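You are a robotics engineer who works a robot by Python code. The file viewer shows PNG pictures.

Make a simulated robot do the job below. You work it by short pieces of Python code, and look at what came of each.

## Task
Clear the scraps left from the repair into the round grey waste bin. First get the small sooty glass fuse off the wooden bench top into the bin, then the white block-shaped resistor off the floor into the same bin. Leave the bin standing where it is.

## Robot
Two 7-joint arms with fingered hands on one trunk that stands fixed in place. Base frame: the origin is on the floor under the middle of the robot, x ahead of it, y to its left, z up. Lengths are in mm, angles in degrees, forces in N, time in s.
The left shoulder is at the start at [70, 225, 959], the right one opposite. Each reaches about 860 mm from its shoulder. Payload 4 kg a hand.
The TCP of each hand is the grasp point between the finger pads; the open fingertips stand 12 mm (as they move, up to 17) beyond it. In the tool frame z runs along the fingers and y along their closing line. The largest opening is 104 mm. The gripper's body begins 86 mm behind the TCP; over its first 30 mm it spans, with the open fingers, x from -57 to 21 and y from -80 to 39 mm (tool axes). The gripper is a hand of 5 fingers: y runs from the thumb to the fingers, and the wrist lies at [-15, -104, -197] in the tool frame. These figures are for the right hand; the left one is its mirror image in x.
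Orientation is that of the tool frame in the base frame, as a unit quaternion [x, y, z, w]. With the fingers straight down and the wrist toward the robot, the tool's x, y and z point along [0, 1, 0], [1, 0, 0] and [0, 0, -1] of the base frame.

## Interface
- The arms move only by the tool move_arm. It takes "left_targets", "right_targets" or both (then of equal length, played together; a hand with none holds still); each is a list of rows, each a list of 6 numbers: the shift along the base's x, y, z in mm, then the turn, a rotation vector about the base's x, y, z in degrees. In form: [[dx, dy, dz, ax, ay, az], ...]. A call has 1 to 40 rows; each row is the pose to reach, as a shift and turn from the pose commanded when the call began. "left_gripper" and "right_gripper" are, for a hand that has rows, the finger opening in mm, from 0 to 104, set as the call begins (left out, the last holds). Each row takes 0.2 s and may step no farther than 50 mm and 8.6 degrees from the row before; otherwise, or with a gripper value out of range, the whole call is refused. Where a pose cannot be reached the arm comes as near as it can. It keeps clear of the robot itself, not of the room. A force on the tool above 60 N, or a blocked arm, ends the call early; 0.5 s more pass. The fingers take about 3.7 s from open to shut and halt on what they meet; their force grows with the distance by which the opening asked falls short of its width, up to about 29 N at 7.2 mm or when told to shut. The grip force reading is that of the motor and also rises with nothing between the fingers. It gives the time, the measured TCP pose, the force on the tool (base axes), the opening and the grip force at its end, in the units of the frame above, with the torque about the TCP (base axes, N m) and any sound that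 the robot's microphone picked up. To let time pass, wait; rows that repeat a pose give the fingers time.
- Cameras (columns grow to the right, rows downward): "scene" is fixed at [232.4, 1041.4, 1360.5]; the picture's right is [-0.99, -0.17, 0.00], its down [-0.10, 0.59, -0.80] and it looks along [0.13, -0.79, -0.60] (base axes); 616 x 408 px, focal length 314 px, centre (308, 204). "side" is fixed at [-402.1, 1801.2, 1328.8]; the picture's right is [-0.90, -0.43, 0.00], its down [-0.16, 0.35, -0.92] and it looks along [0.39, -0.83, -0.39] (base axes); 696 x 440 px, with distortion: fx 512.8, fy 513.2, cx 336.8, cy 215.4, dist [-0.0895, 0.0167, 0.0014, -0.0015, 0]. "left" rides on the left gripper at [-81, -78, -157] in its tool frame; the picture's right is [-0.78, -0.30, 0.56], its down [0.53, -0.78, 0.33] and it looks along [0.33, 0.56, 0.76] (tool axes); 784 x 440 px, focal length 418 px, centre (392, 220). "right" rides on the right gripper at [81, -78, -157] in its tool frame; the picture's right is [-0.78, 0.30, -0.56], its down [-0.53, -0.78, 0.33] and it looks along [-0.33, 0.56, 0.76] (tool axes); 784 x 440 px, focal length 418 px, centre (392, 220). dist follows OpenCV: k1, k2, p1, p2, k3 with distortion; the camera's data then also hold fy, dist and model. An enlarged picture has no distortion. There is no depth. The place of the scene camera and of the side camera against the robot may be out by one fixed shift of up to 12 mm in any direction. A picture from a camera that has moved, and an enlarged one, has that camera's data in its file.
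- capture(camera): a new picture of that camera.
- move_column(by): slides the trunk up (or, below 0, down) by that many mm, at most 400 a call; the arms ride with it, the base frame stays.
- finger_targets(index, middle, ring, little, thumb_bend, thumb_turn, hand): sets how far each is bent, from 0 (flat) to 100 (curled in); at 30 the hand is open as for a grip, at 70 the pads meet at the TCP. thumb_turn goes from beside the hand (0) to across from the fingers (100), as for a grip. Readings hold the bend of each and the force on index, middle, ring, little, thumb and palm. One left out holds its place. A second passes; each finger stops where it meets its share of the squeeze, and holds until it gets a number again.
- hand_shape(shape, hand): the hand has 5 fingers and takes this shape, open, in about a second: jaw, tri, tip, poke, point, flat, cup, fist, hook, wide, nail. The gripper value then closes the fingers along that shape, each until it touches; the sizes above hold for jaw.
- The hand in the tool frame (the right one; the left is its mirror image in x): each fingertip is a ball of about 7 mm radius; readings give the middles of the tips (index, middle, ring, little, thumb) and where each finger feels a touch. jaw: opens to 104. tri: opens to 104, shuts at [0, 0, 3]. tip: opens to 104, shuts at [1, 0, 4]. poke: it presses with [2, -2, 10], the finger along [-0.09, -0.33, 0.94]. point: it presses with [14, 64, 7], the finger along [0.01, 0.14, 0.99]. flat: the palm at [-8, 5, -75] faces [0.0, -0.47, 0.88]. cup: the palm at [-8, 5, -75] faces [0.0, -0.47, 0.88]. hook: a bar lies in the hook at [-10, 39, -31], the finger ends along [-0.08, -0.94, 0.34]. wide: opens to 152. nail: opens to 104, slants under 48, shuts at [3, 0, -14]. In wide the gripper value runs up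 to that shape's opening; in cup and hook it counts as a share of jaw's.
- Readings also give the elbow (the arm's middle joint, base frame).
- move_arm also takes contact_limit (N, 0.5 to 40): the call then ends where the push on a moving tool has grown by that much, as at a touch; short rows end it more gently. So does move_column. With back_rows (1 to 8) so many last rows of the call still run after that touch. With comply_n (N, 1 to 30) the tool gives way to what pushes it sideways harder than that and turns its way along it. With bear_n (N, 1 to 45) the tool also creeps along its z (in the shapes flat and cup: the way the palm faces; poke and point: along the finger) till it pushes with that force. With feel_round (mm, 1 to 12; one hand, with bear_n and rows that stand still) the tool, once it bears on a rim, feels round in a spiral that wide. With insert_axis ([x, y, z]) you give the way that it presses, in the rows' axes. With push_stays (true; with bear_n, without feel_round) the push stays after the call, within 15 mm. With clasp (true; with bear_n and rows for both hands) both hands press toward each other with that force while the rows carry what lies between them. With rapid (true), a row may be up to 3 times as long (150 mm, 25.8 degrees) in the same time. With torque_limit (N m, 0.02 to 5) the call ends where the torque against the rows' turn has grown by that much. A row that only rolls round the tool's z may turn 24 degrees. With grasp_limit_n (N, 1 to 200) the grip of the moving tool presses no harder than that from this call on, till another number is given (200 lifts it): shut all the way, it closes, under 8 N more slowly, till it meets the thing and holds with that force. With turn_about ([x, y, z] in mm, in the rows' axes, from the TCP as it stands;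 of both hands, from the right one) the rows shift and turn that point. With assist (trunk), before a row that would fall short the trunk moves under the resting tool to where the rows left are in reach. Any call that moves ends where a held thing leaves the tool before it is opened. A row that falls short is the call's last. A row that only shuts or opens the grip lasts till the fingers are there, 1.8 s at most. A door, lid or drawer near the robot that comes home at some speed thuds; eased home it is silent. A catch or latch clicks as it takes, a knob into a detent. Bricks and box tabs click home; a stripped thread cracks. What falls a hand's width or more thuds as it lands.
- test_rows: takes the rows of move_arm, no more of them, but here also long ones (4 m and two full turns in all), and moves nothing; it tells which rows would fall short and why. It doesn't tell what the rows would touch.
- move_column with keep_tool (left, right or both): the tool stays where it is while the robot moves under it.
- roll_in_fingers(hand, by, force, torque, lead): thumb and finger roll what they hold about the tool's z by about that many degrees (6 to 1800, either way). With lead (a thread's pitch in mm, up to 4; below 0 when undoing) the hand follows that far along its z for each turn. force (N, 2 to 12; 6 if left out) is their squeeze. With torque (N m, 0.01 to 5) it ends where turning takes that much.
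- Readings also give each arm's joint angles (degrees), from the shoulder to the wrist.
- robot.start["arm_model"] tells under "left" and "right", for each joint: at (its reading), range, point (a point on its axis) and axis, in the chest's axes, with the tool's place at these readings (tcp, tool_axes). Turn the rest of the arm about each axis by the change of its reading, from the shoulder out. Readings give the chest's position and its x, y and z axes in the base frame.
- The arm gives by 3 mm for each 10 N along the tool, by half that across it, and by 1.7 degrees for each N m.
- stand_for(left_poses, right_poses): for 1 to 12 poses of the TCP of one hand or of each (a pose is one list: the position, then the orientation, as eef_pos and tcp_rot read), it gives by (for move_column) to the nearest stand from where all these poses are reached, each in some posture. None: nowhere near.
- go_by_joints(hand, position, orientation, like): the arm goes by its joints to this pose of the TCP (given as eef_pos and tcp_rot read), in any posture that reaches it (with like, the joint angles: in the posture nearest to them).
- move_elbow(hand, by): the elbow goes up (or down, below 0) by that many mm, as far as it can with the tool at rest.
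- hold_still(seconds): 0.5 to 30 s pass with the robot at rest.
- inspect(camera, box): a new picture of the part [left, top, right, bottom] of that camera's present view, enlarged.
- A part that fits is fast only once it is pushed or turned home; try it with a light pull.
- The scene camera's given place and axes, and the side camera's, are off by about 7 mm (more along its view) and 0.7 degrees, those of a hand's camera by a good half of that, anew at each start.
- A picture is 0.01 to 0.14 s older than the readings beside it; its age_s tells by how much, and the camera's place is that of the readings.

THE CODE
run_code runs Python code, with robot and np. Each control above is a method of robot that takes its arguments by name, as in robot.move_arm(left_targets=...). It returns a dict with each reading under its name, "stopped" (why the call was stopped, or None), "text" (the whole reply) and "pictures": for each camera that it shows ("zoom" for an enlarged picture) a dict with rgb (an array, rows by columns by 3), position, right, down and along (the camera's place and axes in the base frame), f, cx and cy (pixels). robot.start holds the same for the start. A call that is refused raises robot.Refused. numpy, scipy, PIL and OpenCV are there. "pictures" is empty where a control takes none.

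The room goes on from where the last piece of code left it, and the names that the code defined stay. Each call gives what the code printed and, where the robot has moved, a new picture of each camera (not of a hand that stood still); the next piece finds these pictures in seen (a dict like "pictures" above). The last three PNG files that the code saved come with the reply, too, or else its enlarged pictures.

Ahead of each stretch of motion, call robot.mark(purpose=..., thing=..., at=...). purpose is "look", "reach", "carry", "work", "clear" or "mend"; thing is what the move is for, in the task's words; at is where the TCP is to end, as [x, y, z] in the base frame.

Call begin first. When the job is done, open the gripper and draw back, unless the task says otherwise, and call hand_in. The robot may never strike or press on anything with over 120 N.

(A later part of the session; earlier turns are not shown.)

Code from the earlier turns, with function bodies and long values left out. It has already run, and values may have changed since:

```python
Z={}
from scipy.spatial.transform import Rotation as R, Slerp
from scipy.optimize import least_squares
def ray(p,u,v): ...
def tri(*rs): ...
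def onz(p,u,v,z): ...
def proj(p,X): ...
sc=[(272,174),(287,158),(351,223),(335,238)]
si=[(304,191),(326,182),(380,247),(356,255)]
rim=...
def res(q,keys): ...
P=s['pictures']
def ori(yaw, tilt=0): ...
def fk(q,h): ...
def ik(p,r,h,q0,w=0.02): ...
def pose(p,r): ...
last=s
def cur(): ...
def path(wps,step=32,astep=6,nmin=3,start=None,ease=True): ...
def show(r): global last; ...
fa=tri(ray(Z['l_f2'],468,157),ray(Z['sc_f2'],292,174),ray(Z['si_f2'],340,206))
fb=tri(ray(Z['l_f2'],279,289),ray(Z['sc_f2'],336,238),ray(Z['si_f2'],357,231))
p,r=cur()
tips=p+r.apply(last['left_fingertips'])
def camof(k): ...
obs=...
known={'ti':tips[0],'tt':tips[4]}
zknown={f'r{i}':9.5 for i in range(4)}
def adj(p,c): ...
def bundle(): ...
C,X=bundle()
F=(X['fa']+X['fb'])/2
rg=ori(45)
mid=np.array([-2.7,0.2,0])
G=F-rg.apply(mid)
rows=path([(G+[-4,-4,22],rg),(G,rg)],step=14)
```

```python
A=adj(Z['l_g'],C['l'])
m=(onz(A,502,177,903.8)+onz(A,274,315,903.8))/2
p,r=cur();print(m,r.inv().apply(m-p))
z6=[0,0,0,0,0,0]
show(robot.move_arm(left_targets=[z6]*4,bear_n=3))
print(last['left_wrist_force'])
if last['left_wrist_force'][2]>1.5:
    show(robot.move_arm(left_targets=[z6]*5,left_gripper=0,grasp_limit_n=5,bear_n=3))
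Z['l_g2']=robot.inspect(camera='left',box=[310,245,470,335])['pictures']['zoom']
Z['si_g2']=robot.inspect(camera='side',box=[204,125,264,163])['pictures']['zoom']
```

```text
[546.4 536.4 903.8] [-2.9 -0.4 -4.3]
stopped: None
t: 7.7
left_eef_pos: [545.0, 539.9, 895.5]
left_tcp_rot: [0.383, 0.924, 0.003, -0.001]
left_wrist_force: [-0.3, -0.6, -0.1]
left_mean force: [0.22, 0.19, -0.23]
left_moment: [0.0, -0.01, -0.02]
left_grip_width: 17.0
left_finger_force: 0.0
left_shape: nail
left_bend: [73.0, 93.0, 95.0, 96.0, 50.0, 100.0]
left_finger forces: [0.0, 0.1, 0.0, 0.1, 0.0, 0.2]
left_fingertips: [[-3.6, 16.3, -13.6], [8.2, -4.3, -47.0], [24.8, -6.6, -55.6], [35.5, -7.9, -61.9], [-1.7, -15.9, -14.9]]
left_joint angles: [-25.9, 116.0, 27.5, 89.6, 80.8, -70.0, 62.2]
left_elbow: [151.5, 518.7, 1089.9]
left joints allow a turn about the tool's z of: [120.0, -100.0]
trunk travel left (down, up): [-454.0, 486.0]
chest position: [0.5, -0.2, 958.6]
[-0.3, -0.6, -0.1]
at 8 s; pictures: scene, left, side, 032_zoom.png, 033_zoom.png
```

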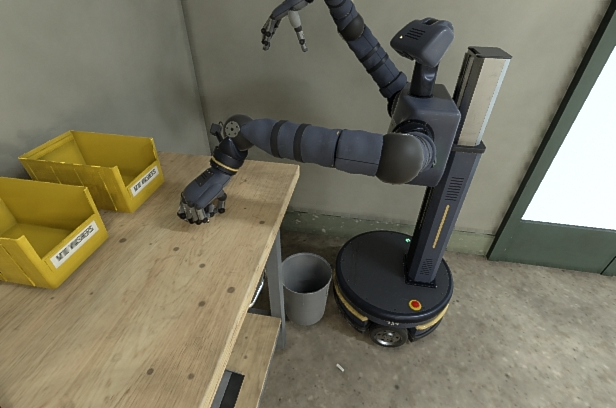

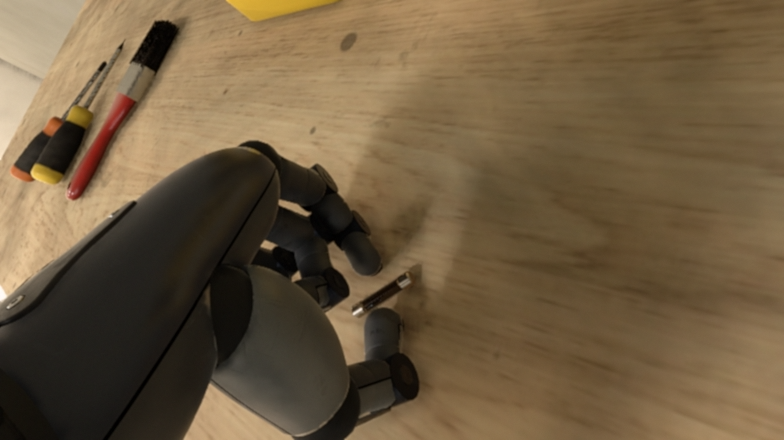

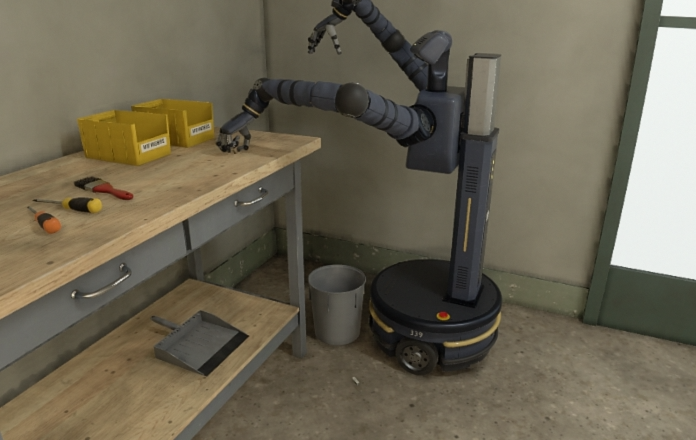

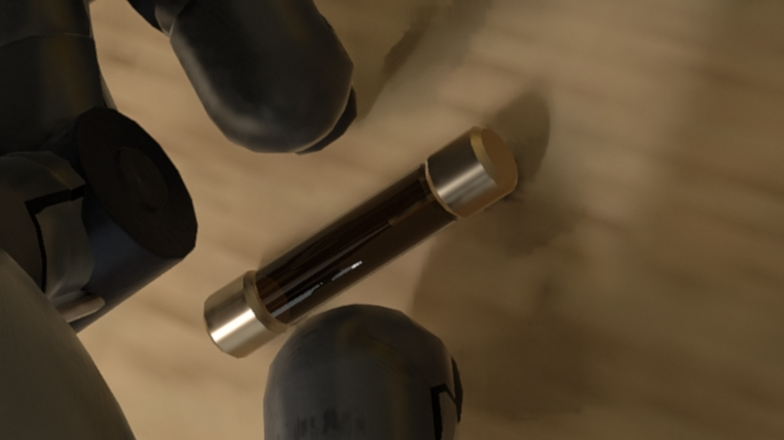

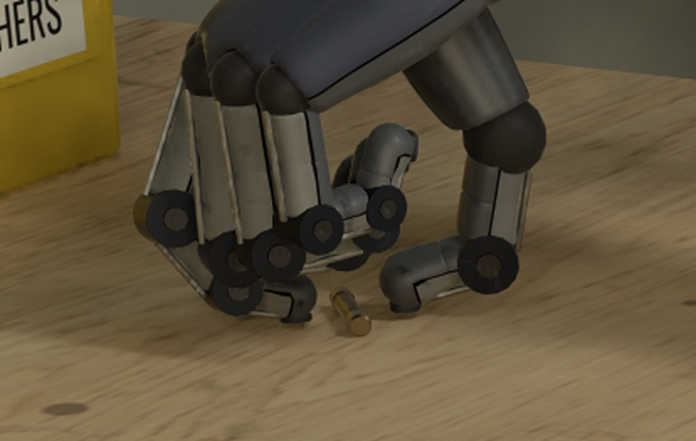

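```python
show(robot.move_arm(left_targets=[[-.5,-.8,-1,0,0,0]]*6,bear_n=3))
if max(last['left_wrist_force'][2],last.get('left_mean force',[0,0,0])[2])>1.5:
    show(robot.move_arm(left_targets=[z6]*5,left_gripper=0,grasp_limit_n=5,bear_n=3))
Z['l_g2']=robot.inspect(camera='left',box=[310,245,470,335])['pictures']['zoom']
Z['si_g2']=robot.inspect(camera='side',box=[204,125,264,163])['pictures']['zoom']
```

```text
stopped: None
t: 9.1
left_eef_pos: [543.5, 538.0, 894.8]
left_tcp_rot: [0.383, 0.924, 0.004, 0.0]
left_wrist_force: [1.0, 1.2, 4.5]
left_mean force: [0.59, 0.64, 2.91]
left_moment: [0.01, -0.03, 0.02]
left_grip_width: 17.4
left_finger_force: 0.1
left_shape: nail
left_bend: [73.0, 93.0, 95.0, 96.0, 50.0, 100.0]
left_finger forces: [3.5, 0.0, 0.1, 0.1, 0.1, 0.1]
left_fingertips: [[-3.6, 16.3, -13.6], [8.2, -4.3, -47.0], [24.8, -6.6, -55.6], [35.5, -7.9, -61.9], [-1.7, -15.9, -14.9]]
left_touch: [[-6.0, 14.1, -7.2], -, -, -, -]
left_joint angles: [-25.8, 115.6, 27.2, 90.3, 80.2, -69.8, 62.8]
left_elbow: [151.0, 519.4, 1086.4]
left joints allow a turn about the tool's z of: [120.0, -100.0]
trunk travel left (down, up): [-454.0, 486.0]
chest position: [0.3, -0.4, 958.6]
stopped: None
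t: 11.3
left_eef_pos: [543.7, 537.5, 895.0]
left_tcp_rot: [0.383, 0.924, 0.003, 0.0]
left_wrist_force: [0.4, -0.1, 3.1]
left_mean force: [0.28, 0.93, 2.85]
left_moment: [-0.02, 0.0, 0.0]
left_grip_width: 2.4
left_finger_force: 5.2
left_shape: nail
left_bend: [76.0, 98.0, 100.0, 100.0, 50.0, 100.0]
left_finger forces: [5.8, 0.0, 0.1, 0.1, 3.6, 0.0]
left_fingertips: [[-3.7, 5.9, -14.3], [8.7, -4.4, -54.6], [25.3, -7.0, -62.7], [35.7, -6.9, -67.9], [-2.4, -9.0, -17.0]]
left_touch: [[-4.4, 4.7, -8.8], -, -, -, [-1.9, -3.9, -11.4]]
left_joint angles: [-25.8, 115.8, 27.3, 90.2, 80.3, -69.8, 62.8]
left_elbow: [152.3, 519.2, 1090.0]
left joints allow a turn about the tool's z of: [120.0, -100.0]
trunk travel left (down, up): [-454.0, 486.0]
chest position: [0.3, -0.4, 958.6]
at 11 s; pictures: scene, left, side, 037_zoom.png, 038_zoom.png
```

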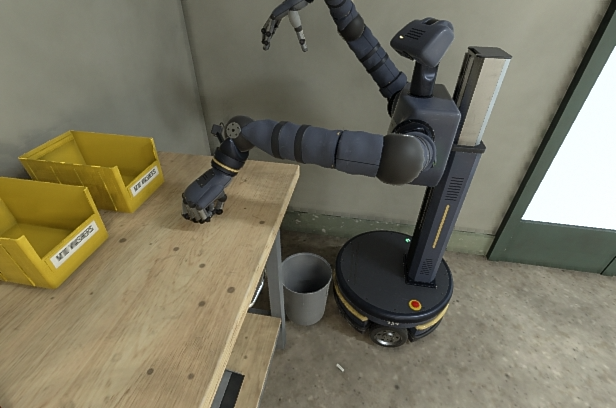

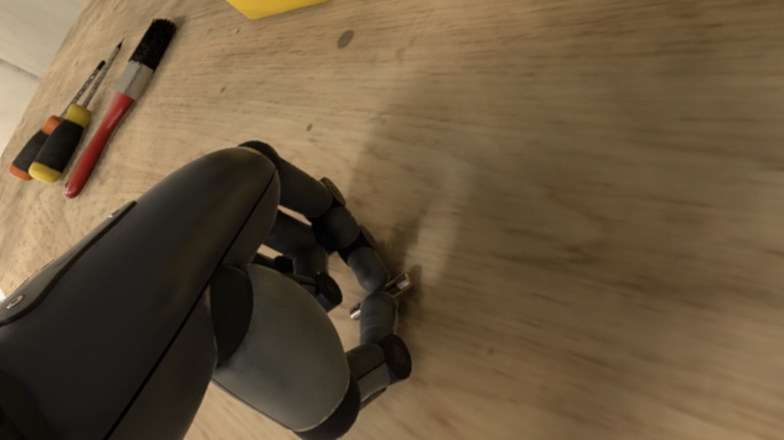

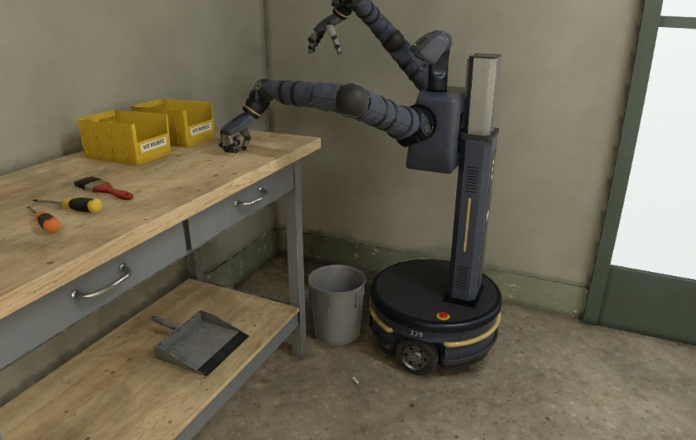

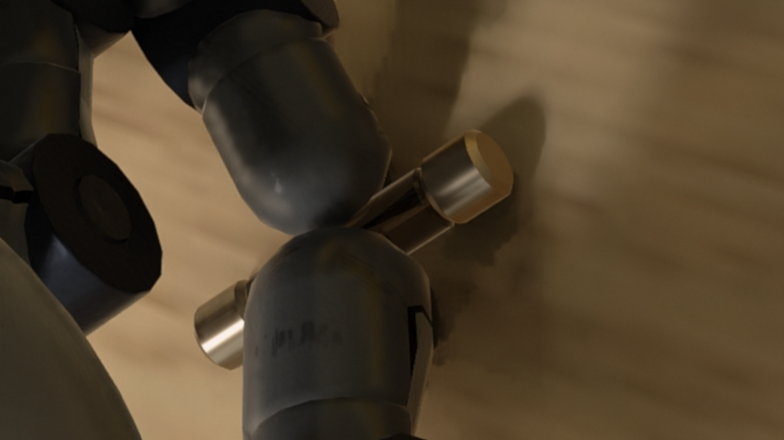

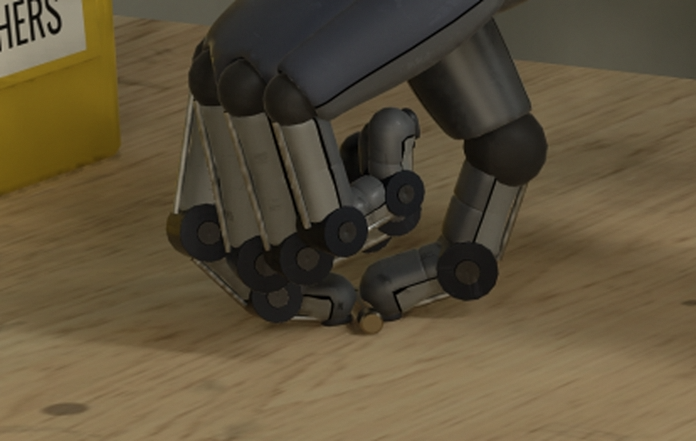

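```python
robot.mark(purpose='carry',thing='small sooty glass fuse',at=[390,125,110])
show(robot.move_arm(left_targets=[[0,0,8*i,0,0,0] for i in range(1,6)]))
Z['l_g3']=robot.inspect(camera='left',box=[310,245,470,335])['pictures']['zoom']
Z['si_g3']=robot.inspect(camera='side',box=[214,125,254,150])['pictures']['zoom']
```

```text
stopped: None
t: 12.8
left_eef_pos: [543.9, 537.8, 931.7]
left_tcp_rot: [0.384, 0.923, 0.002, -0.002]
left_wrist_force: [-0.5, 0.3, -0.1]
left_moment: [0.03, 0.02, -0.01]
left_grip_width: 1.3
left_finger_force: 5.2
left_shape: nail
left_bend: [76.0, 100.0, 100.0, 100.0, 50.0, 100.0]
left_finger forces: [2.7, 0.0, 0.1, 0.0, 2.8, 0.1]
left_fingertips: [[-3.7, 5.9, -14.3], [8.7, -2.7, -56.2], [25.4, -5.2, -63.5], [37.0, -5.3, -68.5], [-2.4, -9.0, -17.0]]
left_touch: [[-1.5, 1.3, -10.2], -, -, -, [-1.9, -3.8, -10.8]]
left_joint angles: [-24.1, 118.3, 29.0, 86.6, 84.1, -72.8, 59.0]
left_elbow: [152.2, 514.1, 1100.8]
left joints allow a turn about the tool's z of: [110.0, -90.0]
trunk travel left (down, up): [-454.0, 486.0]
chest position: [0.6, -0.2, 958.6]
at 13 s; pictures: scene, left, side, 041_zoom.png, 042_zoom.png
```

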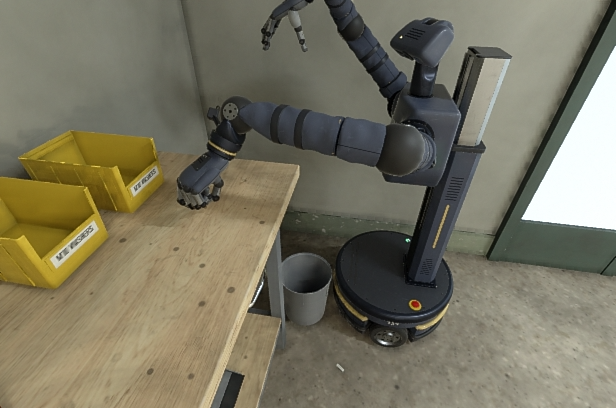

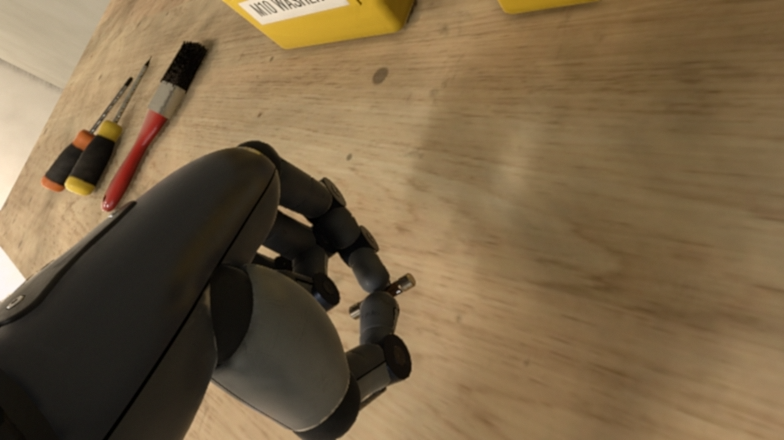

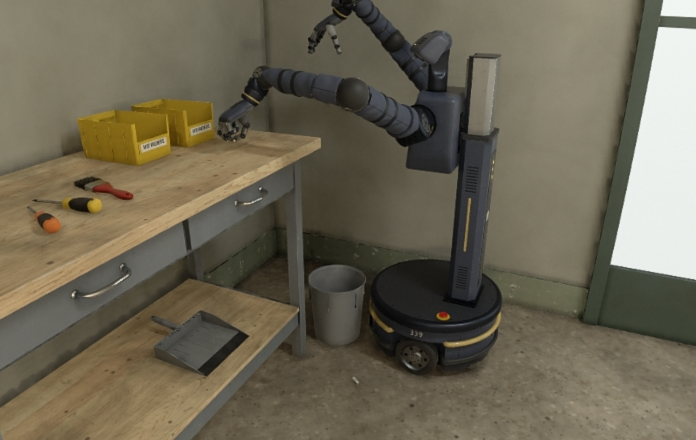

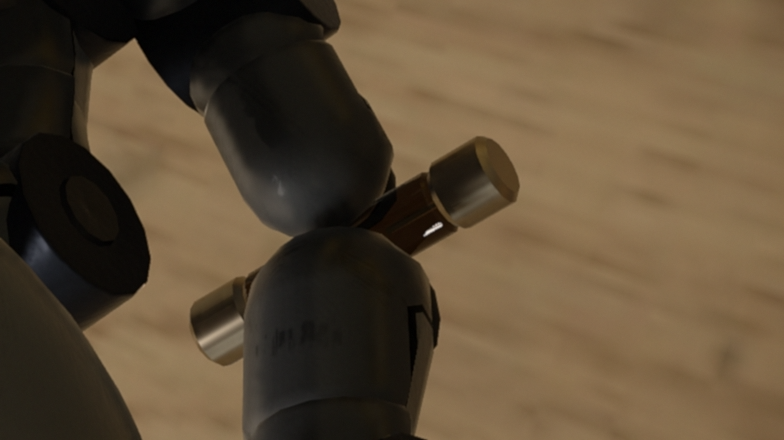

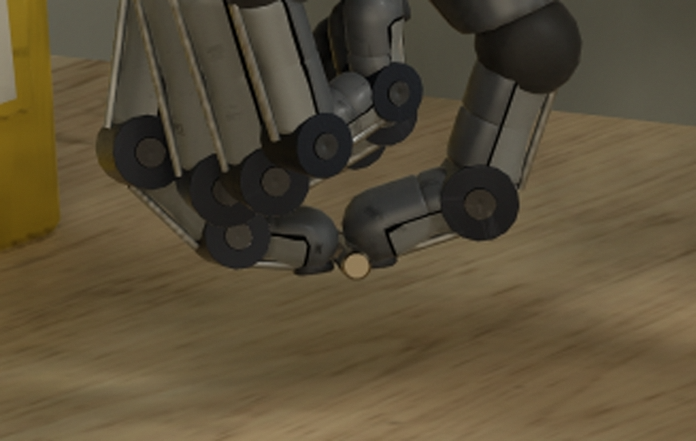

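```python
ZA={k:(adj(Z[k],C[camof(k)]) if k!='r_b' else Z[k]) for k in rim}
def res2(q):
    out=[]
    for k in ('si_b','sc_b','l_b'):
        for u,v in rim[k]:
            Xx=onz(ZA[k],u,v,q[2]);out.append(np.hypot(Xx[0]-q[0],Xx[1]-q[1])-q[3])
    return out
o=least_squares(res2,[390,110,265,120]);print('bin',o.x,np.std(o.fun));BIN=o.x
print('corner',onz(adj(P['left'],C['l']),714,215,900.5),onz(adj(P['scene'],C['sc']),299,165,900.5))
def boxd(p,l,h):return np.linalg.norm(np.maximum(0,np.maximum(np.array(l)-p,p-np.array(h))),axis=-1)
def bench(p):return np.minimum.reduce([boxd(p,[383,245,860],[1100,2000,901]),boxd(p,[435,290,0],[1100,2000,860]),boxd(p,[395,520,720],[440,1500,820])])
def sim(rows,q=None,h=None,start=None,every=3):
    p0,r0=start or cur();q=np.array(last['left_joint angles'] if q is None else q,float);h=h or last['chest position'][2]
    for i,w in enumerate(rows):
        p=p0+w[:3];r=R.from_rotvec(w[3:],degrees=True)*r0
        q,e,pts=ik(p,r,h,q)
        t=np.linspace(0,1,15)[:,None]
        fo=pts[3]*(1-t)+pts[5]*t
        hb=p+r.apply([[x,y,z] for x in (-24,17,58) for y in (-68,0,65) for z in (-129,-60,0)]+[[-100,-85,-160]])
        if i%every==0 or i==len(rows)-1:print(i,p,'e%.0f'%e,'q',q.round(),'elb',pts[3].round(),'wr',pts[5].round(),'fore %.0f hand %.0f'%(bench(fo).min(),bench(hb).min()))
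    return q,(p,r)
rows=path([([440,340,955],ori(15,0)),([360,150,935],ori(-15,5)),([350,110,820],ori(-25,12)),([365,115,650],ori(-25,20))],step=30)
print(len(rows));qq,st=sim(rows,every=2)
print(robot.test_rows(left_targets=rows)['text'])
```

```text
bin [392.9 109.9 268.1 120.6] 2.028427884870355
corner [385.9 251.3 900.5] [386.6 254.  900.5]
27
0 [539.1 529.5 933.7] e0 q [-23. 117.  29.  89.  84. -74.  59.] elb [ 148.  513. 1101.] wr [ 453.  467. 1131.] fore 222 hand 32
2 [515.4 487.6 942.2] e0 q [-17. 115.  29.  98.  84. -77.  59.] elb [ 128.  521. 1094.] wr [ 423.  435. 1139.] fore 230 hand 41
4 [488.  436.8 949.6] e0 q [-11. 112.  31. 108.  85. -80.  58.] elb [ 114.  526. 1087.] wr [ 390.  397. 1147.] fore 239 hand 48
6 [461.8 385.4 953.8] e0 q [ -9. 112.  33. 116.  88. -80.  59.] elb [ 106.  528. 1086.] wr [ 359.  360. 1151.] fore 248 hand 53
8 [436.9 333.4 955. ] e0 q [ -7. 113.  36. 123.  93. -79.  59.] elb [ 104.  525. 1093.] wr [ 332.  323. 1152.] fore 256 hand 54
10 [410.1 274.3 952.9] e0 q [ -8. 116.  40. 129.  99. -76.  60.] elb [ 107.  515. 1113.] wr [ 307.  280. 1151.] fore 262 hand 51
12 [384.1 213.9 947.8] e0 q [-11. 123.  46. 134. 105. -70.  61.] elb [ 118.  495. 1143.] wr [ 288.  235. 1149.] fore 265 hand 44
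14 [364.8 164.9 939.6] e0 q [-14. 129.  51. 135. 109. -64.  61.] elb [ 135.  472. 1168.] wr [ 280.  198. 1144.] fore 268 hand 46
16 [356.1 135.1 918.1] e0 q [-19. 133.  53. 136. 110. -59.  60.] elb [ 157.  454. 1181.] wr [ 283.  175. 1126.] fore 256 hand 58
18 [350.9 114.  855.4] e0 q [-27. 139.  51. 140. 101. -51.  65.] elb [ 201.  428. 1184.] wr [ 295.  155. 1068.] fore 209 hand 79
20 [350.3 110.  795. ] e0 q [-36. 144.  47. 141.  89. -46.  73.] elb [ 245.  405. 1174.] wr [ 306.  147. 1011.] fore 166 hand 82
22 [353.4 110.6 737.9] e0 q [-48. 147.  45. 139.  76. -46.  80.] elb [ 290.  393. 1139.] wr [319. 143. 956.] fore 125 hand 76
24 [360.1 112.9 679.6] e0 q [-61. 147.  45. 135.  66. -49.  82.] elb [ 326.  393. 1083.] wr [334. 141. 900.] fore 79 hand 81
26 [365. 115. 650.] e4 q [-66. 147.  44. 132.  63. -48.  81.] elb [ 335.  393. 1061.] wr [343. 146. 873.] fore 57 hand 96
left hand would fall short: row 27 (row 27: joint 1, 2 at its end (1 is at the shoulder); short by 5.0 mm and 0.0 degrees; another posture of the arm reaches the last pose; with assist the robot looks for a place from which the rows are in reach)
left fingertips at the last pose, as now bent (base frame): [[373.0, 107.0, 661.0], [384.0, 116.0, 705.0], [391.0, 130.0, 712.0], [397.0, 141.0, 717.0], [361.0, 113.0, 668.0]]
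at 13 s; pictures: scene, side
```

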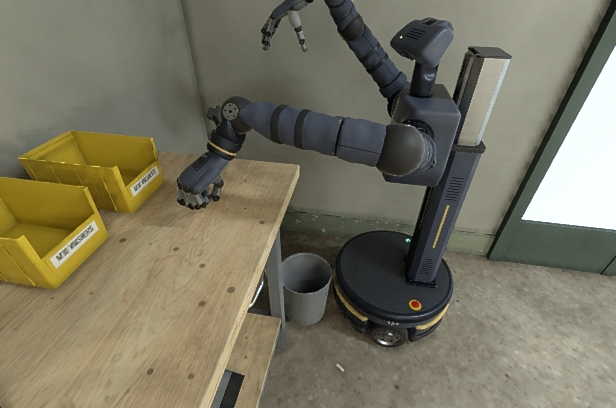

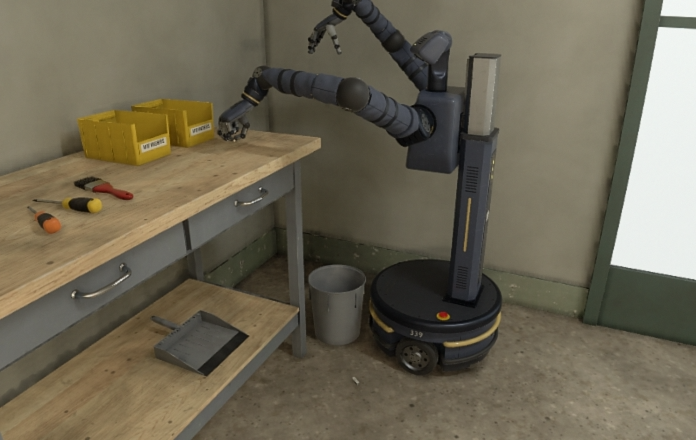

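```python
HB=np.array([[x,y,z] for x in (-24,17,58) for y in (-68,0,65) for z in (-129,-60,0)]+[[-100,-85,-160]])
def jsim(qa,qb,h,verbose=True):
    mn=[1e9,1e9];pa=fk(qa,h)[0][-1];pb=fk(qb,h)[0][-1];dev=0
    for u in np.linspace(0,1,13):
        q=qa*(1-u)+qb*u;pts,r=fk(q,h);p=pts[-1]
        t=np.linspace(0,1,15)[:,None];fo=pts[3]*(1-t)+pts[5]*t
        a,b=bench(fo).min(),bench(p+r.apply(HB)).min();mn=[min(mn[0],a),min(mn[1],b)]
        dev=max(dev,np.linalg.norm(np.cross(p-pa,(pb-pa)/np.linalg.norm(pb-pa))))
        if verbose:print('%.2f'%u,p.round(),'z',r.apply([0,0,1]).round(1),'elb',pts[3].round(),'wr',pts[5].round(),'fore %.0f hand %.0f'%(a,b))
    return np.round(mn),round(dev)
for Apos,Ayaw in (([330,330,950],0),([380,260,955],-10),([360,170,950],-20)):
    rows=path([(Apos,ori(Ayaw))],step=30)
    qa,st=sim(rows,every=100)
    for like in ([10,35,-45,110,20,-80,30],[10,60,-30,115,35,-75,50],[30,65,-50,115,40,-75,60],[-10,70,0,115,40,-70,70]):
      for B in ([375,120,640],):
        qb,e,pts=ik(np.array(B),ori(-20,25),958.6,np.array(like,float))
        print('   ',B,qb.round(),round(e,1),pts[3].round(),jsim(qa,qb,958.6,False))
```

```text
0 [536.8 530.9 932.3] e0 q [-22. 117.  29.  89.  84. -74.  59.] elb [ 145.  515. 1098.] wr [ 451.  469. 1129.] fore 220 hand 31
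11 [330. 330. 950.] e0 q [  11.   89.   40.  137.  100. -100.   47.] elb [ 84. 555. 967.] wr [ 225.  345. 1147.] fore 276 hand 49
    [375, 120, 640] [  28.   27.  -39.  126.   38. -114.   36.] 0.0 [226. 361. 701.] (array([8., 0.]), 93)
    [375, 120, 640] [  35.   33.  -48.  126.   45. -108.   44.] 0.0 [245. 392. 733.] (array([12.,  0.]), 82)
    [375, 120, 640] [  46.   39.  -61.  126.   52. -100.   51.] 0.0 [269. 420. 781.] (array([18.,  0.]), 68)
    [375, 120, 640] [  33.   31.  -45.  126.   43. -111.   41.] 0.0 [238. 381. 721.] (array([10.,  0.]), 86)
0 [538.9 529.4 932.4] e0 q [-22. 117.  29.  89.  84. -73.  59.] elb [ 147.  514. 1100.] wr [ 453.  468. 1129.] fore 221 hand 31
12 [380. 260. 955.] e0 q [ -4. 110.  41. 133. 104. -74.  46.] elb [  93.  531. 1081.] wr [ 280.  293. 1152.] fore 272 hand 54
    [375, 120, 640] [  28.   27.  -39.  126.   38. -114.   36.] 0.0 [226. 361. 701.] (array([8., 0.]), 148)
    [375, 120, 640] [  35.   33.  -48.  126.   45. -108.   44.] 0.0 [245. 392. 733.] (array([6., 0.]), 136)
    [375, 120, 640] [  46.   39.  -61.  126.   52. -100.   51.] 0.0 [269. 420. 781.] (array([3., 0.]), 121)
    [375, 120, 640] [  33.   31.  -45.  126.   43. -111.   41.] 0.0 [238. 381. 721.] (array([6., 0.]), 140)
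0 [539.5 529.  932.1] e0 q [-23. 117.  29.  89.  84. -73.  59.] elb [ 148.  513. 1100.] wr [ 454.  467. 1129.] fore 220 hand 31
15 [360. 170. 950.] e0 q [-11. 123.  50. 137. 109. -62.  52.] elb [ 119.  493. 1145.] wr [ 267.  220. 1147.] fore 273 hand 53
    [375, 120, 640] [  28.   27.  -39.  126.   38. -114.   36.] 0.0 [226. 361. 701.] (array([8., 0.]), 192)
    [375, 120, 640] [  35.   33.  -48.  126.   45. -108.   44.] 0.0 [245. 392. 733.] (array([6., 0.]), 180)
    [375, 120, 640] [  46.   39.  -61.  126.   52. -100.   51.] 0.0 [269. 420. 781.] (array([8., 0.]), 166)
    [375, 120, 640] [  33.   31.  -45.  126.   43. -111.   41.] 0.0 [238. 381. 721.] (array([7., 0.]), 184)
at 13 s; pictures: none, as the robot has not moved
```

```python
def worst(rows,h=958.6,start=None):
    p0,r0=start or cur();S=np.array([70,225,h]);out=[]
    for w in rows:
        p=p0+w[:3];r=R.from_rotvec(w[3:],degrees=True)*r0
        W=p+r.apply([15,-104,-197]);d=np.linalg.norm(W-S);a=(W-S)/d
        L1,L2=331,311;c=(L1**2-L2**2+d*d)/(2*d);rad=np.sqrt(max(0,L1**2-c*c))
        u=np.cross(a,[0,0,1]);u/=np.linalg.norm(u);v=np.cross(a,u)
        th=np.radians(np.arange(0,360,10))[:,None]
        E=S+a*c+rad*(np.cos(th)*u+np.sin(th)*v)
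        t=np.linspace(0,1,12)[:,None,None]
        out.append((bench(E*(1-t)+W*t).min(),bench(p+r.apply(HB)).min(),d))
    return np.min(out[3:],axis=0).round()
cands={}
for nm,wp in {
 'a':[([340,340,955],ori(0,-10)),([290,210,900],ori(-35,0)),([320,140,760],ori(-35,12)),([365,120,560],ori(-25,22))],
 'b':[([400,340,960],ori(0,-20)),([350,180,930],ori(-35,-15)),([345,125,780],ori(-35,5)),([370,120,560],ori(-25,22))],
 'c':[([420,380,960],ori(10,-25)),([370,170,935],ori(-40,-25)),([360,115,780],ori(-40,-5)),([375,120,560],ori(-25,22))],
 'd':[([430,340,960],ori(-10,-20)),([380,150,935],ori(-50,-25)),([370,110,780],ori(-50,-5)),([380,120,560],ori(-40,22))],
 'e':[([330,380,955],ori(10,0)),([270,250,900],ori(-20,0)),([300,170,760],ori(-25,10)),([365,120,560],ori(-25,22))],
}.items():
    rows=path(wp,step=32);cands[nm]=rows
    print(nm,len(rows),worst(rows),robot.test_rows(left_targets=rows)['text'].split('\n')[0])
    sim(rows,every=5)
```

```text
a 29 [  0.  20. 193.] left hand would fall short: row 13, 14, 15, 16, 17, 18, 19, 20, 21, 22, 23, 24, 25, 26, 27, 28, 29 (row 13: joint 4 at its end (1 is at the shoulder); short by 11.0 mm and 2.0 degrees; another posture of the arm reaches the last pose; with assist the robot looks for a place from which the rows are in reach)
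0 [533.7 530.4 934.2] e0 q [-21. 116.  28.  91.  82. -74.  59.] elb [ 140.  518. 1095.] wr [ 445.  468. 1130.] fore 220 hand 32
5 [409.7 428.  952.9] e0 q [  5.  85.  37. 127.  74. -98.  49.] elb [ 87. 555. 944.] wr [ 279.  399. 1132.] fore 238 hand 50
10 [329.6 320.5 953.4] e0 q [  12.   80.   45.  142.   96. -100.   43.] elb [ 92. 553. 922.] wr [ 196.  347. 1131.] fore 270 hand 63
15 [290.2 215.6 904.5] e22 q [ 19. 103.  21. 144. 117. -68.  25.] elb [  61.  545. 1042.] wr [ 232.  296. 1115.] fore 262 hand 20
20 [317.2 142.7 772.5] e23 q [-27. 147.  28. 144.  88. -28.  59.] elb [ 212.  397. 1203.] wr [301. 187. 991.] fore 135 hand 70
25 [350.6 122.3 623.1] e12 q [-66. 147.  37. 134.  54. -43.  83.] elb [ 335.  394. 1060.] wr [331. 164. 851.] fore 54 hand 113
28 [365. 120. 560.] e59 q [-66. 147.  29. 129.  50. -34.  87.] elb [ 335.  396. 1058.] wr [348. 195. 822.] fore 38 hand 126
b 29 [  0.  34. 206.] left hand would fall short: row 13, 14, 15, 16, 17, 18, 19, 20, 21, 22, 23, 24, 25, 26, 27, 28, 29 (row 13: joint 4 at its end (1 is at the shoulder); short by 12.0 mm and 2.0 degrees; another posture of the arm reaches the last pose; with assist the robot looks for a place from which the rows are in reach)
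0 [536.6 530.5 934.3] e0 q [-21. 116.  28.  91.  82. -73.  60.] elb [ 141.  517. 1096.] wr [ 446.  467. 1129.] fore 220 hand 31
5 [447.  423.6 956.4] e0 q [  2.  86.  35. 127.  68. -88.  50.] elb [ 87. 555. 948.] wr [ 293.  394. 1116.] fore 224 hand 36
10 [383.3 297.9 957.8] e0 q [  7.  83.  40. 143.  85. -83.  41.] elb [ 89. 554. 931.] wr [ 224.  339. 1110.] fore 253 hand 56
15 [349.4 174.5 925.8] e16 q [  8. 111.  24. 144. 106. -44.  31.] elb [  69.  529. 1088.] wr [ 251.  277. 1102.] fore 240 hand 34
20 [345.  124.7 774.5] e14 q [-29. 147.  30. 144.  71. -27.  74.] elb [ 223.  396. 1196.] wr [301. 183. 984.] fore 132 hand 65
25 [359.  120.4 622.6] e13 q [-66. 147.  37. 133.  52. -42.  84.] elb [ 335.  394. 1060.] wr [335. 165. 850.] fore 51 hand 113
28 [370. 120. 560.] e59 q [-66. 147.  29. 128.  51. -34.  86.] elb [ 335.  396. 1058.] wr [352. 195. 822.] fore 35 hand 124
c 30 [  1.  24. 196.] left hand would fall short: row 12, 13, 14, 15, 16, 17, 18, 19, 20, 21, 22, 23, 24, 25, 26, 27, 28, 29, 30 (row 12: joint 4 at its end (1 is at the shoulder); short by 21.0 mm and 5.0 degrees; another posture of the arm reaches the last pose; with assist the robot looks for a place from which the rows are in reach)
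0 [536.5 530.9 934. ] e0 q [-21. 116.  28.  91.  81. -73.  60.] elb [ 141.  517. 1096.] wr [ 446.  466. 1128.] fore 219 hand 31
5 [446.8 430.4 957. ] e0 q [  2.  83.  36. 131.  61. -89.  51.] elb [ 87. 554. 930.] wr [ 283.  386. 1103.] fore 218 hand 31
10 [398.  307.2 957.3] e1 q [  6.  76.  40. 144.  77. -82.  38.] elb [ 93. 548. 893.] wr [ 223.  347. 1091.] fore 238 hand 46
15 [372.3 182.3 939.2] e11 q [ 12.  94.  20. 144.  97. -47.  25.] elb [ 82. 554. 992.] wr [ 254.  310. 1081.] fore 221 hand 24
20 [360.5 118.  813.7] e37 q [-16. 147.  10. 144. 164.   7. -33.] elb [ 165.  402. 1221.] wr [303. 242. 993.] fore 122 hand 55
25 [364.7 115.9 655.9] e74 q [-52. 147.  10. 138. 164.  24. -44.] elb [ 301.  402. 1116.] wr [310. 251. 844.] fore 74 hand 88
29 [375. 120. 560.] e110 q [-66. 147.  12. 125. 164.  18. -37.] elb [ 333.  401. 1054.] wr [340. 269. 774.] fore 45 hand 121
d 31 [  0.  11. 225.] left hand would fall short: row 20, 21, 22, 23, 24, 28, 29, 30, 31 (row 20: joint 4 at its end (1 is at the shoulder); short by 33.0 mm and 4.0 degrees; another posture of the arm reaches the last pose; with assist the robot looks for a place from which the rows are in reach)
0 [539.3 532.6 933.9] e0 q [-22. 117.  29.  89.  83. -73.  59.] elb [ 145.  515. 1098.] wr [ 450.  469. 1129.] fore 220 hand 32
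5 [480.  447.8 954.2] e0 q [ -2.  94.  31. 116.  73. -79.  45.] elb [ 88. 553. 993.] wr [ 337.  423. 1125.] fore 219 hand 38
10 [429.2 337.9 960. ] e0 q [  4.  81.  37. 132.  83. -77.  30.] elb [ 88. 553. 922.] wr [ 269.  383. 1109.] fore 227 hand 36
15 [388.4 186.  945.9] e0 q [ -0.  94.  30. 140. 103. -45.  14.] elb [ 87. 553. 992.] wr [ 273.  321. 1082.] fore 212 hand 17
20 [371.9 117.5 849.9] e9 q [-21. 124.  28. 144.  83. -20.  37.] elb [ 154.  495. 1131.] wr [ 298.  243. 1019.] fore 145 hand 34
25 [371.5 110.8 685.7] e0 q [-59. 139.  39. 137.  50. -34.  66.] elb [ 300.  430. 1078.] wr [329. 182. 894.] fore 67 hand 68
30 [380. 120. 560.] e59 q [-66. 147.  30. 126.  55. -29.  67.] elb [ 335.  396. 1058.] wr [365. 197. 822.] fore 25 hand 108
e 28 [  0.  22. 159.] left hand would fall short: row 13, 14, 15, 16, 17, 18, 19, 20, 21, 22, 23, 24, 25, 26, 27, 28 (row 13: joint 4 at its end (1 is at the shoulder); short by 19.0 mm and 4.0 degrees; another posture of the arm reaches the last pose; with assist the robot looks for a place from which the rows are in reach)
0 [532.9 533.  934.3] e0 q [-21. 116.  28.  90.  83. -74.  59.] elb [ 142.  516. 1097.] wr [ 448.  471. 1131.] fore 222 hand 33
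5 [400.7 453.6 953.3] e0 q [   6.   90.   33.  119.   79. -102.   49.] elb [ 85. 555. 972.] wr [ 301.  420. 1151.] fore 245 hand 52
10 [307.6 345.6 949.2] e0 q [  15.   82.   43.  138.  100. -110.   47.] elb [ 92. 554. 932.] wr [ 203.  358. 1146.] fore 273 hand 49
15 [272.7 227.2 875.4] e54 q [ 25. 110.  10. 144. 116. -67.  33.] elb [  40.  534. 1071.] wr [ 237.  297. 1110.] fore 255 hand 28
20 [307.1 160.6 733.3] e38 q [-35. 147.  26. 144.  70. -32.  80.] elb [ 246.  397. 1179.] wr [304. 195. 950.] fore 105 hand 51
25 [353.9 123.5 589.8] e35 q [-66. 147.  32. 132.  49. -39.  89.] elb [ 335.  396. 1058.] wr [335. 182. 833.] fore 48 hand 127
27 [365. 120. 560.] e59 q [-66. 147.  29. 129.  50. -34.  87.] elb [ 335.  396. 1058.] wr [348. 195. 822.] fore 38 hand 126
at 13 s; pictures: scene, side
```

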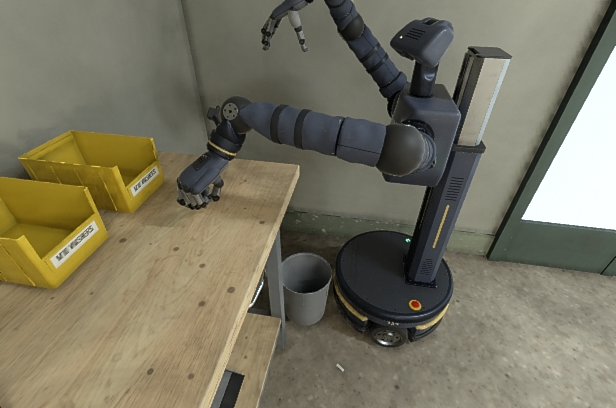

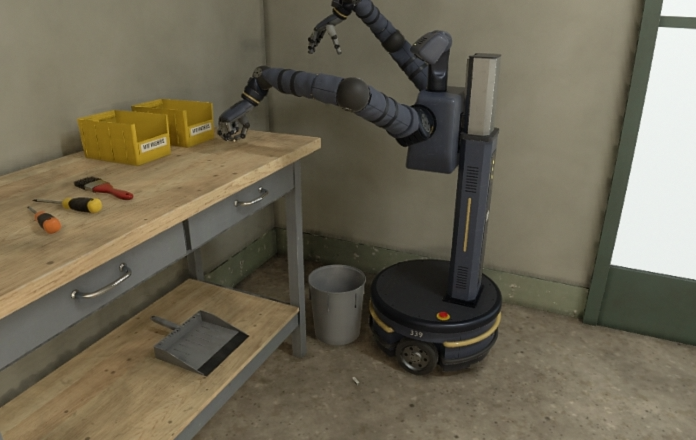

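```python
qa=np.array(last['left_joint angles']);h=958.6
print(fk(qa,h)[0][-1])
outs=[]
for B in ([420,90,930],[420,90,870],[440,100,950],[400,70,940]):
  for yaw,tilt in ((-30,0),(-15,0),(-40,-10),(-25,10),(-45,5)):
    for like in ([60,55,-40,135,70,-90,40],[90,60,-70,135,80,-80,45],[120,60,-90,135,90,-70,45]):
        qb,e,pts=ik(np.array(B),ori(yaw,tilt),h,np.array(like,float))
        if e>1:continue
        mn,dev=jsim(qa,qb,h,False)
        t=np.linspace(0,1,15)[:,None];fo=pts[3]*(1-t)+pts[5]*t;fo[:,2]=880
        print(B,yaw,tilt,qb.round(),'elb',pts[3].round(),mn,dev,'col %.0f'%bench(fo).min())
```

```text
[544.9 537.9 932. ]
[420, 90, 930] -30 0 [  83.   35.  -45.  127.   78. -106.   51.] elb [348. 402. 939.] [51.  0.] 120 col 35
[420, 90, 930] -30 0 [102.  45. -67. 127.  86. -88.  53.] elb [ 310.  445. 1017.] [114.   0.] 96 col 54
[420, 90, 930] -30 0 [122.  48. -90. 127.  93. -73.  54.] elb [ 271.  456. 1084.] [123.   0.] 85 col 65
[420, 90, 930] -15 0 [  86.   31.  -48.  128.   73. -114.   67.] elb [359. 384. 950.] [52.  0.] 130 col 24
[420, 90, 930] -15 0 [105.  41. -70. 128.  82. -96.  71.] elb [ 320.  428. 1033.] [110.   0.] 103 col 61
[420, 90, 930] -15 0 [125.  44. -92. 128.  89. -80.  72.] elb [ 277.  438. 1104.] [120.   0.] 89 col 77
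[420, 90, 930] -40 -10 [ 76.  41. -39. 132.  76. -94.  40.] elb [323. 432. 912.] [61.  0.] 106 col 59
[420, 90, 930] -40 -10 [ 96.  52. -63. 132.  83. -76.  44.] elb [283. 475. 991.] [128.   0.] 82 col 66
[420, 90, 930] -40 -10 [118.  56. -88. 132.  88. -62.  45.] elb [ 248.  486. 1055.] [134.   0.] 74 col 71
[420, 90, 930] -25 10 [  86.   30.  -48.  119.   82. -113.   55.] elb [362. 379. 954.] [49.  0.] 132 col 20
[420, 90, 930] -25 10 [104.  40. -70. 119.  92. -95.  56.] elb [ 326.  420. 1032.] [98.  0.] 107 col 34
[420, 90, 930] -25 10 [123.  42. -91. 119. 100. -80.  54.] elb [ 287.  431. 1099.] [108.   0.] 96 col 47
[420, 90, 930] -45 5 [  82.   34.  -43.  120.   85. -104.   34.] elb [350. 398. 935.] [47.  0.] 122 col 21
[420, 90, 930] -45 5 [100.  44. -65. 120.  94. -87.  35.] elb [ 315.  441. 1009.] [105.   0.] 99 col 29
[420, 90, 930] -45 5 [118.  47. -87. 120. 102. -72.  32.] elb [ 280.  453. 1073.] [115.   0.] 90 col 39
[420, 90, 870] -30 0 [  74.   37.  -47.  132.   70. -102.   50.] elb [333. 414. 895.] [50.  0.] 136 col 47
[420, 90, 870] -30 0 [ 94.  47. -70. 132.  77. -84.  56.] elb [308. 453. 984.] [93.  0.] 111 col 55
[420, 90, 870] -30 0 [115.  49. -94. 132.  82. -69.  59.] elb [ 280.  460. 1057.] [100.   0.] 99 col 62
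[420, 90, 870] -15 0 [  76.   33.  -50.  133.   64. -112.   66.] elb [349. 394. 902.] [34.  0.] 149 col 34
[420, 90, 870] -15 0 [ 97.  43. -73. 133.  73. -93.  74.] elb [324. 434. 995.] [88.  0.] 120 col 59
[420, 90, 870] -15 0 [118.  44. -95. 133.  78. -78.  78.] elb [ 293.  441. 1073.] [97.  0.] 105 col 71
[420, 90, 870] -40 -10 [ 66.  44. -42. 137.  68. -88.  39.] elb [300. 446. 873.] [78.  0.] 122 col 64
[420, 90, 870] -40 -10 [ 89.  55. -68. 137.  73. -71.  46.] elb [275. 484. 962.] [102.   0.] 99 col 67
[420, 90, 870] -40 -10 [111.  57. -92. 137.  75. -58.  50.] elb [ 253.  491. 1028.] [106.   0.] 90 col 70
[420, 90, 870] -25 10 [  78.   33.  -50.  125.   75. -110.   55.] elb [352. 391. 910.] [33.  0.] 146 col 24
[420, 90, 870] -25 10 [ 97.  42. -73. 125.  84. -91.  58.] elb [327. 429. 998.] [80.  0.] 120 col 33
[420, 90, 870] -25 10 [117.  43. -95. 125.  91. -75.  59.] elb [ 297.  436. 1074.] [89.  0.] 108 col 43
[420, 90, 870] -45 5 [ 74.  37. -46. 126.  79. -99.  33.] elb [334. 413. 895.] [47.  0.] 135 col 26
[420, 90, 870] -45 5 [ 93.  47. -69. 126.  87. -81.  36.] elb [310. 451. 979.] [87.  0.] 112 col 31
[420, 90, 870] -45 5 [113.  49. -92. 126.  93. -67.  36.] elb [ 284.  460. 1050.] [95.  0.] 101 col 37
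[440, 100, 950] -30 0 [  85.   35.  -44.  121.   78. -106.   46.] elb [348. 403. 948.] [59.  0.] 118 col 29
[440, 100, 950] -30 0 [103.  45. -66. 121.  88. -88.  48.] elb [ 308.  445. 1022.] [115.   0.] 95 col 40
[440, 100, 950] -30 0 [122.  48. -89. 121.  95. -74.  48.] elb [ 269.  457. 1085.] [124.   0.] 86 col 48
[440, 100, 950] -15 0 [  87.   32.  -46.  123.   73. -114.   62.] elb [357. 389. 959.] [56.  0.] 127 col 26
[440, 100, 950] -15 0 [106.  42. -69. 123.  83. -95.  65.] elb [ 316.  431. 1037.] [112.   0.] 102 col 50
[440, 100, 950] -15 0 [126.  44. -91. 123.  91. -80.  66.] elb [ 273.  441. 1104.] [121.   0.] 90 col 63
[440, 100, 950] -40 -10 [ 78.  41. -38. 127.  78. -94.  36.] elb [325. 432. 921.] [62.  0.] 103 col 43
[440, 100, 950] -40 -10 [ 97.  52. -62. 127.  86. -76.  38.] elb [283. 475. 996.] [129.   0.] 81 col 48
[440, 100, 950] -40 -10 [119.  56. -87. 127.  92. -63.  39.] elb [ 247.  486. 1057.] [136.   0.] 74 col 52
[440, 100, 950] -25 10 [  88.   31.  -47.  114.   82. -114.   50.] elb [362. 380. 963.] [51.  0.] 131 col 9
[440, 100, 950] -25 10 [105.  40. -69. 114.  93. -96.  51.] elb [ 325.  420. 1037.] [99.  0.] 109 col 20
[440, 100, 950] -25 10 [123.  42. -91. 114. 101. -82.  49.] elb [ 286.  431. 1101.] [108.   0.] 99 col 34
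[440, 100, 950] -45 5 [  84.   34.  -42.  115.   86. -105.   30.] elb [352. 397. 945.] [54.  0.] 121 col 7
[440, 100, 950] -45 5 [101.  43. -64. 115.  96. -88.  30.] elb [ 316.  439. 1014.] [105.   0.] 101 col 15
[440, 100, 950] -45 5 [119.  47. -86. 115. 104. -75.  27.] elb [ 280.  452. 1075.] [115.   0.] 92 col 22
[400, 70, 940] -30 0 [  86.   31.  -46.  128.   79. -108.   57.] elb [360. 383. 954.] [51.  0.] 118 col 23
[400, 70, 940] -30 0 [105.  41. -67. 128.  88. -90.  59.] elb [ 320.  428. 1033.] [114.   0.] 92 col 63
[400, 70, 940] -30 0 [124.  44. -88. 128.  94. -74.  59.] elb [ 276.  441. 1101.] [126.   0.] 78 col 81
[400, 70, 940] -15 0 [  91.   28.  -50.  128.   77. -115.   73.] elb [367. 369. 975.] [49.  0.] 125 col 16
[400, 70, 940] -15 0 [108.  37. -70. 128.  85. -97.  76.] elb [ 328.  409. 1052.] [107.   0.] 99 col 55
[400, 70, 940] -15 0 [128.  40. -91. 128.  92. -81.  77.] elb [ 280.  421. 1122.] [123.   0.] 82 col 90
[400, 70, 940] -40 -10 [ 80.  37. -40. 134.  77. -97.  46.] elb [340. 413. 927.] [51.  0.] 105 col 43
[400, 70, 940] -40 -10 [ 99.  48. -63. 134.  83. -78.  50.] elb [ 298.  460. 1005.] [125.   0.] 79 col 80
[400, 70, 940] -40 -10 [120.  52. -86. 134.  88. -64.  51.] elb [ 257.  473. 1070.] [138.   0.] 68 col 89
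[400, 70, 940] -25 10 [  89.   27.  -49.  120.   84. -115.   61.] elb [371. 362. 968.] [43.  0.] 128 col 12
[400, 70, 940] -25 10 [107.  36. -69. 120.  94. -96.  61.] elb [ 333.  405. 1047.] [99.  0.] 103 col 44
[400, 70, 940] -25 10 [125.  39. -90. 120. 102. -81.  59.] elb [ 290.  416. 1115.] [111.   0.] 90 col 62
[400, 70, 940] -45 5 [  85.   31.  -44.  122.   87. -106.   40.] elb [361. 382. 948.] [50.  0.] 119 col 22
[400, 70, 940] -45 5 [102.  41. -65. 122.  95. -88.  40.] elb [ 324.  426. 1022.] [106.   0.] 95 col 43
[400, 70, 940] -45 5 [120.  44. -86. 122. 103. -73.  37.] elb [ 285.  440. 1087.] [118.   0.] 84 col 55
at 13 s; pictures: none, as the robot has not moved
```

```python
def jz(qa,qb,h):
    return np.array([fk(qa*(1-u)+qb*u,h)[0][-1] for u in np.linspace(0,1,11)])
for B in ([400,90,980],[400,150,980],[400,220,970],[410,280,970]):
  for yaw,tilt in ((-30,0),(-35,-15),(-15,-10)):
    for like in ([40,70,0,135,80,-90,40],[80,65,-45,135,85,-80,45],[120,65,-85,135,95,-70,45]):
        qb,e,pts=ik(np.array(B),ori(yaw,tilt),h,np.array(like,float))
        if e>1:continue
        print(B,yaw,tilt,qb.round(),'elb',pts[3].round(),jz(qa,qb,h)[:,2].round())
```

```text
[400, 90, 980] -30 0 [  88.   29.  -38.  124.   83. -115.   53.] elb [364. 376. 964.] [932. 915. 888. 862. 846. 846. 861. 888. 921. 954. 980.]
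[400, 90, 980] -30 0 [ 101.   40.  -54.  124.   90. -100.   54.] elb [ 328.  422. 1019.] [932. 921. 899. 877. 865. 868. 885. 912. 941. 965. 980.]
[400, 90, 980] -30 0 [127.  47. -84. 124. 100. -78.  52.] elb [ 261.  452. 1104.] [932. 926. 907. 889. 881. 891. 914. 943. 967. 979. 980.]
[400, 90, 980] -35 -15 [  79.   34.  -30.  134.   75. -106.   48.] elb [349. 399. 924.] [932. 916. 893. 870. 856. 855. 868. 893. 923. 954. 980.]
[400, 90, 980] -35 -15 [ 94.  48. -48. 134.  82. -88.  52.] elb [302. 458. 988.] [932. 924. 908. 891. 881. 883. 898. 921. 946. 968. 980.]
[400, 90, 980] -35 -15 [123.  56. -82. 134.  89. -67.  53.] elb [ 236.  488. 1072.] [932. 931. 918. 904. 899. 906. 926. 951. 972. 983. 980.]
[400, 90, 980] -15 -10 [  93.   32.  -45.  133.   75. -115.   71.] elb [356. 388. 989.] [932. 916. 889. 864. 849. 850. 866. 894. 926. 956. 980.]
[400, 90, 980] -15 -10 [ 103.   39.  -56.  133.   79. -104.   74.] elb [ 329.  418. 1030.] [932. 920. 898. 875. 863. 867. 885. 912. 941. 965. 980.]
[400, 90, 980] -15 -10 [130.  46. -86. 133.  88. -82.  76.] elb [ 255.  448. 1118.] [932. 927. 909. 891. 885. 896. 921. 950. 972. 981. 980.]
[400, 150, 980] -30 0 [  84.   39.  -31.  125.   87. -115.   46.] elb [334. 423. 947.] [932. 921. 902. 882. 869. 867. 878. 899. 926. 955. 980.]
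[400, 150, 980] -30 0 [ 97.  50. -49. 125.  94. -99.  46.] elb [290. 468. 999.] [932. 927. 912. 896. 885. 886. 897. 918. 942. 964. 980.]
[400, 150, 980] -30 0 [126.  58. -83. 125. 103. -80.  43.] elb [ 225.  493. 1073.] [932. 932. 918. 903. 894. 899. 915. 937. 959. 974. 980.]
[400, 150, 980] -35 -15 [  74.   45.  -21.  135.   83. -102.   40.] elb [304. 453. 910.] [932. 924. 909. 894. 885. 884. 893. 911. 934. 958. 980.]
[400, 150, 980] -35 -15 [ 89.  60. -42. 135.  89. -84.  41.] elb [246. 504. 970.] [932. 931. 923. 912. 906. 907. 916. 932. 951. 968. 980.]
[400, 150, 980] -35 -15 [123.  68. -81. 135.  95. -66.  40.] elb [ 186.  524. 1037.] [932. 937. 931. 920. 914. 917. 930. 948. 966. 978. 980.]
[400, 150, 980] -15 -10 [  87.   41.  -35.  135.   78. -115.   62.] elb [325. 435. 960.] [932. 922. 903. 884. 872. 872. 883. 903. 929. 956. 980.]
[400, 150, 980] -15 -10 [  99.   51.  -50.  135.   83. -102.   64.] elb [ 285.  472. 1006.] [932. 927. 913. 897. 888. 889. 901. 921. 944. 965. 980.]
[400, 150, 980] -15 -10 [129.  59. -84. 135.  90. -82.  66.] elb [ 216.  496. 1080.] [932. 934. 922. 907. 900. 906. 923. 945. 964. 977. 980.]
[400, 220, 970] -30 0 [  75.   49.  -21.  126.   90. -114.   35.] elb [287. 471. 920.] [932. 927. 914. 901. 891. 888. 893. 906. 925. 947. 970.]
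[400, 220, 970] -30 0 [ 90.  63. -43. 126.  98. -97.  34.] elb [231. 513. 974.] [932. 933. 925. 914. 905. 903. 908. 921. 937. 955. 970.]
[400, 220, 970] -30 0 [124.  70. -83. 126. 105. -82.  31.] elb [ 177.  528. 1033.] [932. 937. 929. 916. 907. 905. 913. 927. 945. 960. 970.]
[400, 220, 970] -35 -15 [ 61.  59.  -8. 133.  91. -95.  27.] elb [229. 507. 892.] [932. 930. 923. 916. 911. 910. 915. 925. 938. 954. 970.]
[400, 220, 970] -35 -15 [ 81.  77. -37. 133.  98. -75.  25.] elb [157. 544. 960.] [932. 937. 936. 933. 930. 929. 933. 941. 951. 962. 970.]
[400, 220, 970] -35 -15 [121.  82. -82. 133. 102. -66.  24.] elb [126. 549. 996.] [932. 943. 942. 935. 928. 926. 930. 940. 952. 963. 970.]
[400, 220, 970] -15 -10 [  74.   53.  -20.  136.   81. -112.   49.] elb [273. 483. 920.] [932. 928. 917. 905. 897. 894. 900. 912. 929. 950. 970.]
[400, 220, 970] -15 -10 [ 91.  67. -43. 136.  87. -95.  51.] elb [212. 523. 975.] [932. 935. 929. 921. 914. 913. 918. 928. 943. 958. 970.]
[400, 220, 970] -15 -10 [126.  73. -83. 136.  92. -81.  52.] elb [ 160.  535. 1028.] [932. 940. 935. 925. 917. 915. 923. 936. 951. 963. 970.]
[410, 280, 970] -30 0 [  69.   58.  -14.  121.   92. -112.   23.] elb [245. 501. 911.] [932. 932. 925. 916. 908. 904. 907. 916. 930. 949. 970.]
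[410, 280, 970] -30 0 [ 86.  72. -40. 121. 100. -95.  21.] elb [186. 534. 965.] [932. 937. 933. 926. 920. 916. 918. 926. 939. 954. 970.]
[410, 280, 970] -30 0 [122.  77. -83. 121. 106. -84.  19.] elb [ 146.  543. 1010.] [932. 941. 937. 926. 915. 910. 913. 923. 939. 955. 970.]
[410, 280, 970] -35 -15 [ 48.  66.   4. 127.  95. -92.  14.] elb [182. 527. 884.] [932. 932. 930. 927. 925. 925. 928. 935. 944. 956. 970.]
[410, 280, 970] -35 -15 [ 81.  88. -42. 127. 107. -69.  10.] elb [ 96. 554. 969.] [932. 941. 944. 944. 942. 941. 942. 946. 953. 961. 970.]
[410, 280, 970] -35 -15 [121.  89. -83. 127. 107. -68.   9.] elb [ 92. 554. 975.] [932. 946. 949. 944. 936. 931. 931. 937. 947. 959. 970.]
[410, 280, 970] -15 -10 [  64.   64.  -11.  131.   84. -104.   37.] elb [211. 520. 910.] [932. 933. 929. 924. 919. 917. 920. 927. 939. 954. 970.]
[410, 280, 970] -15 -10 [ 85.  79. -39. 131.  91. -88.  38.] elb [148. 546. 967.] [932. 940. 941. 937. 933. 931. 933. 939. 948. 959. 970.]
[410, 280, 970] -15 -10 [124.  82. -82. 131.  94. -80.  38.] elb [120. 549. 996.] [932. 945. 945. 938. 929. 925. 926. 934. 946. 959. 970.]
at 13 s; pictures: none, as the robot has not moved
```

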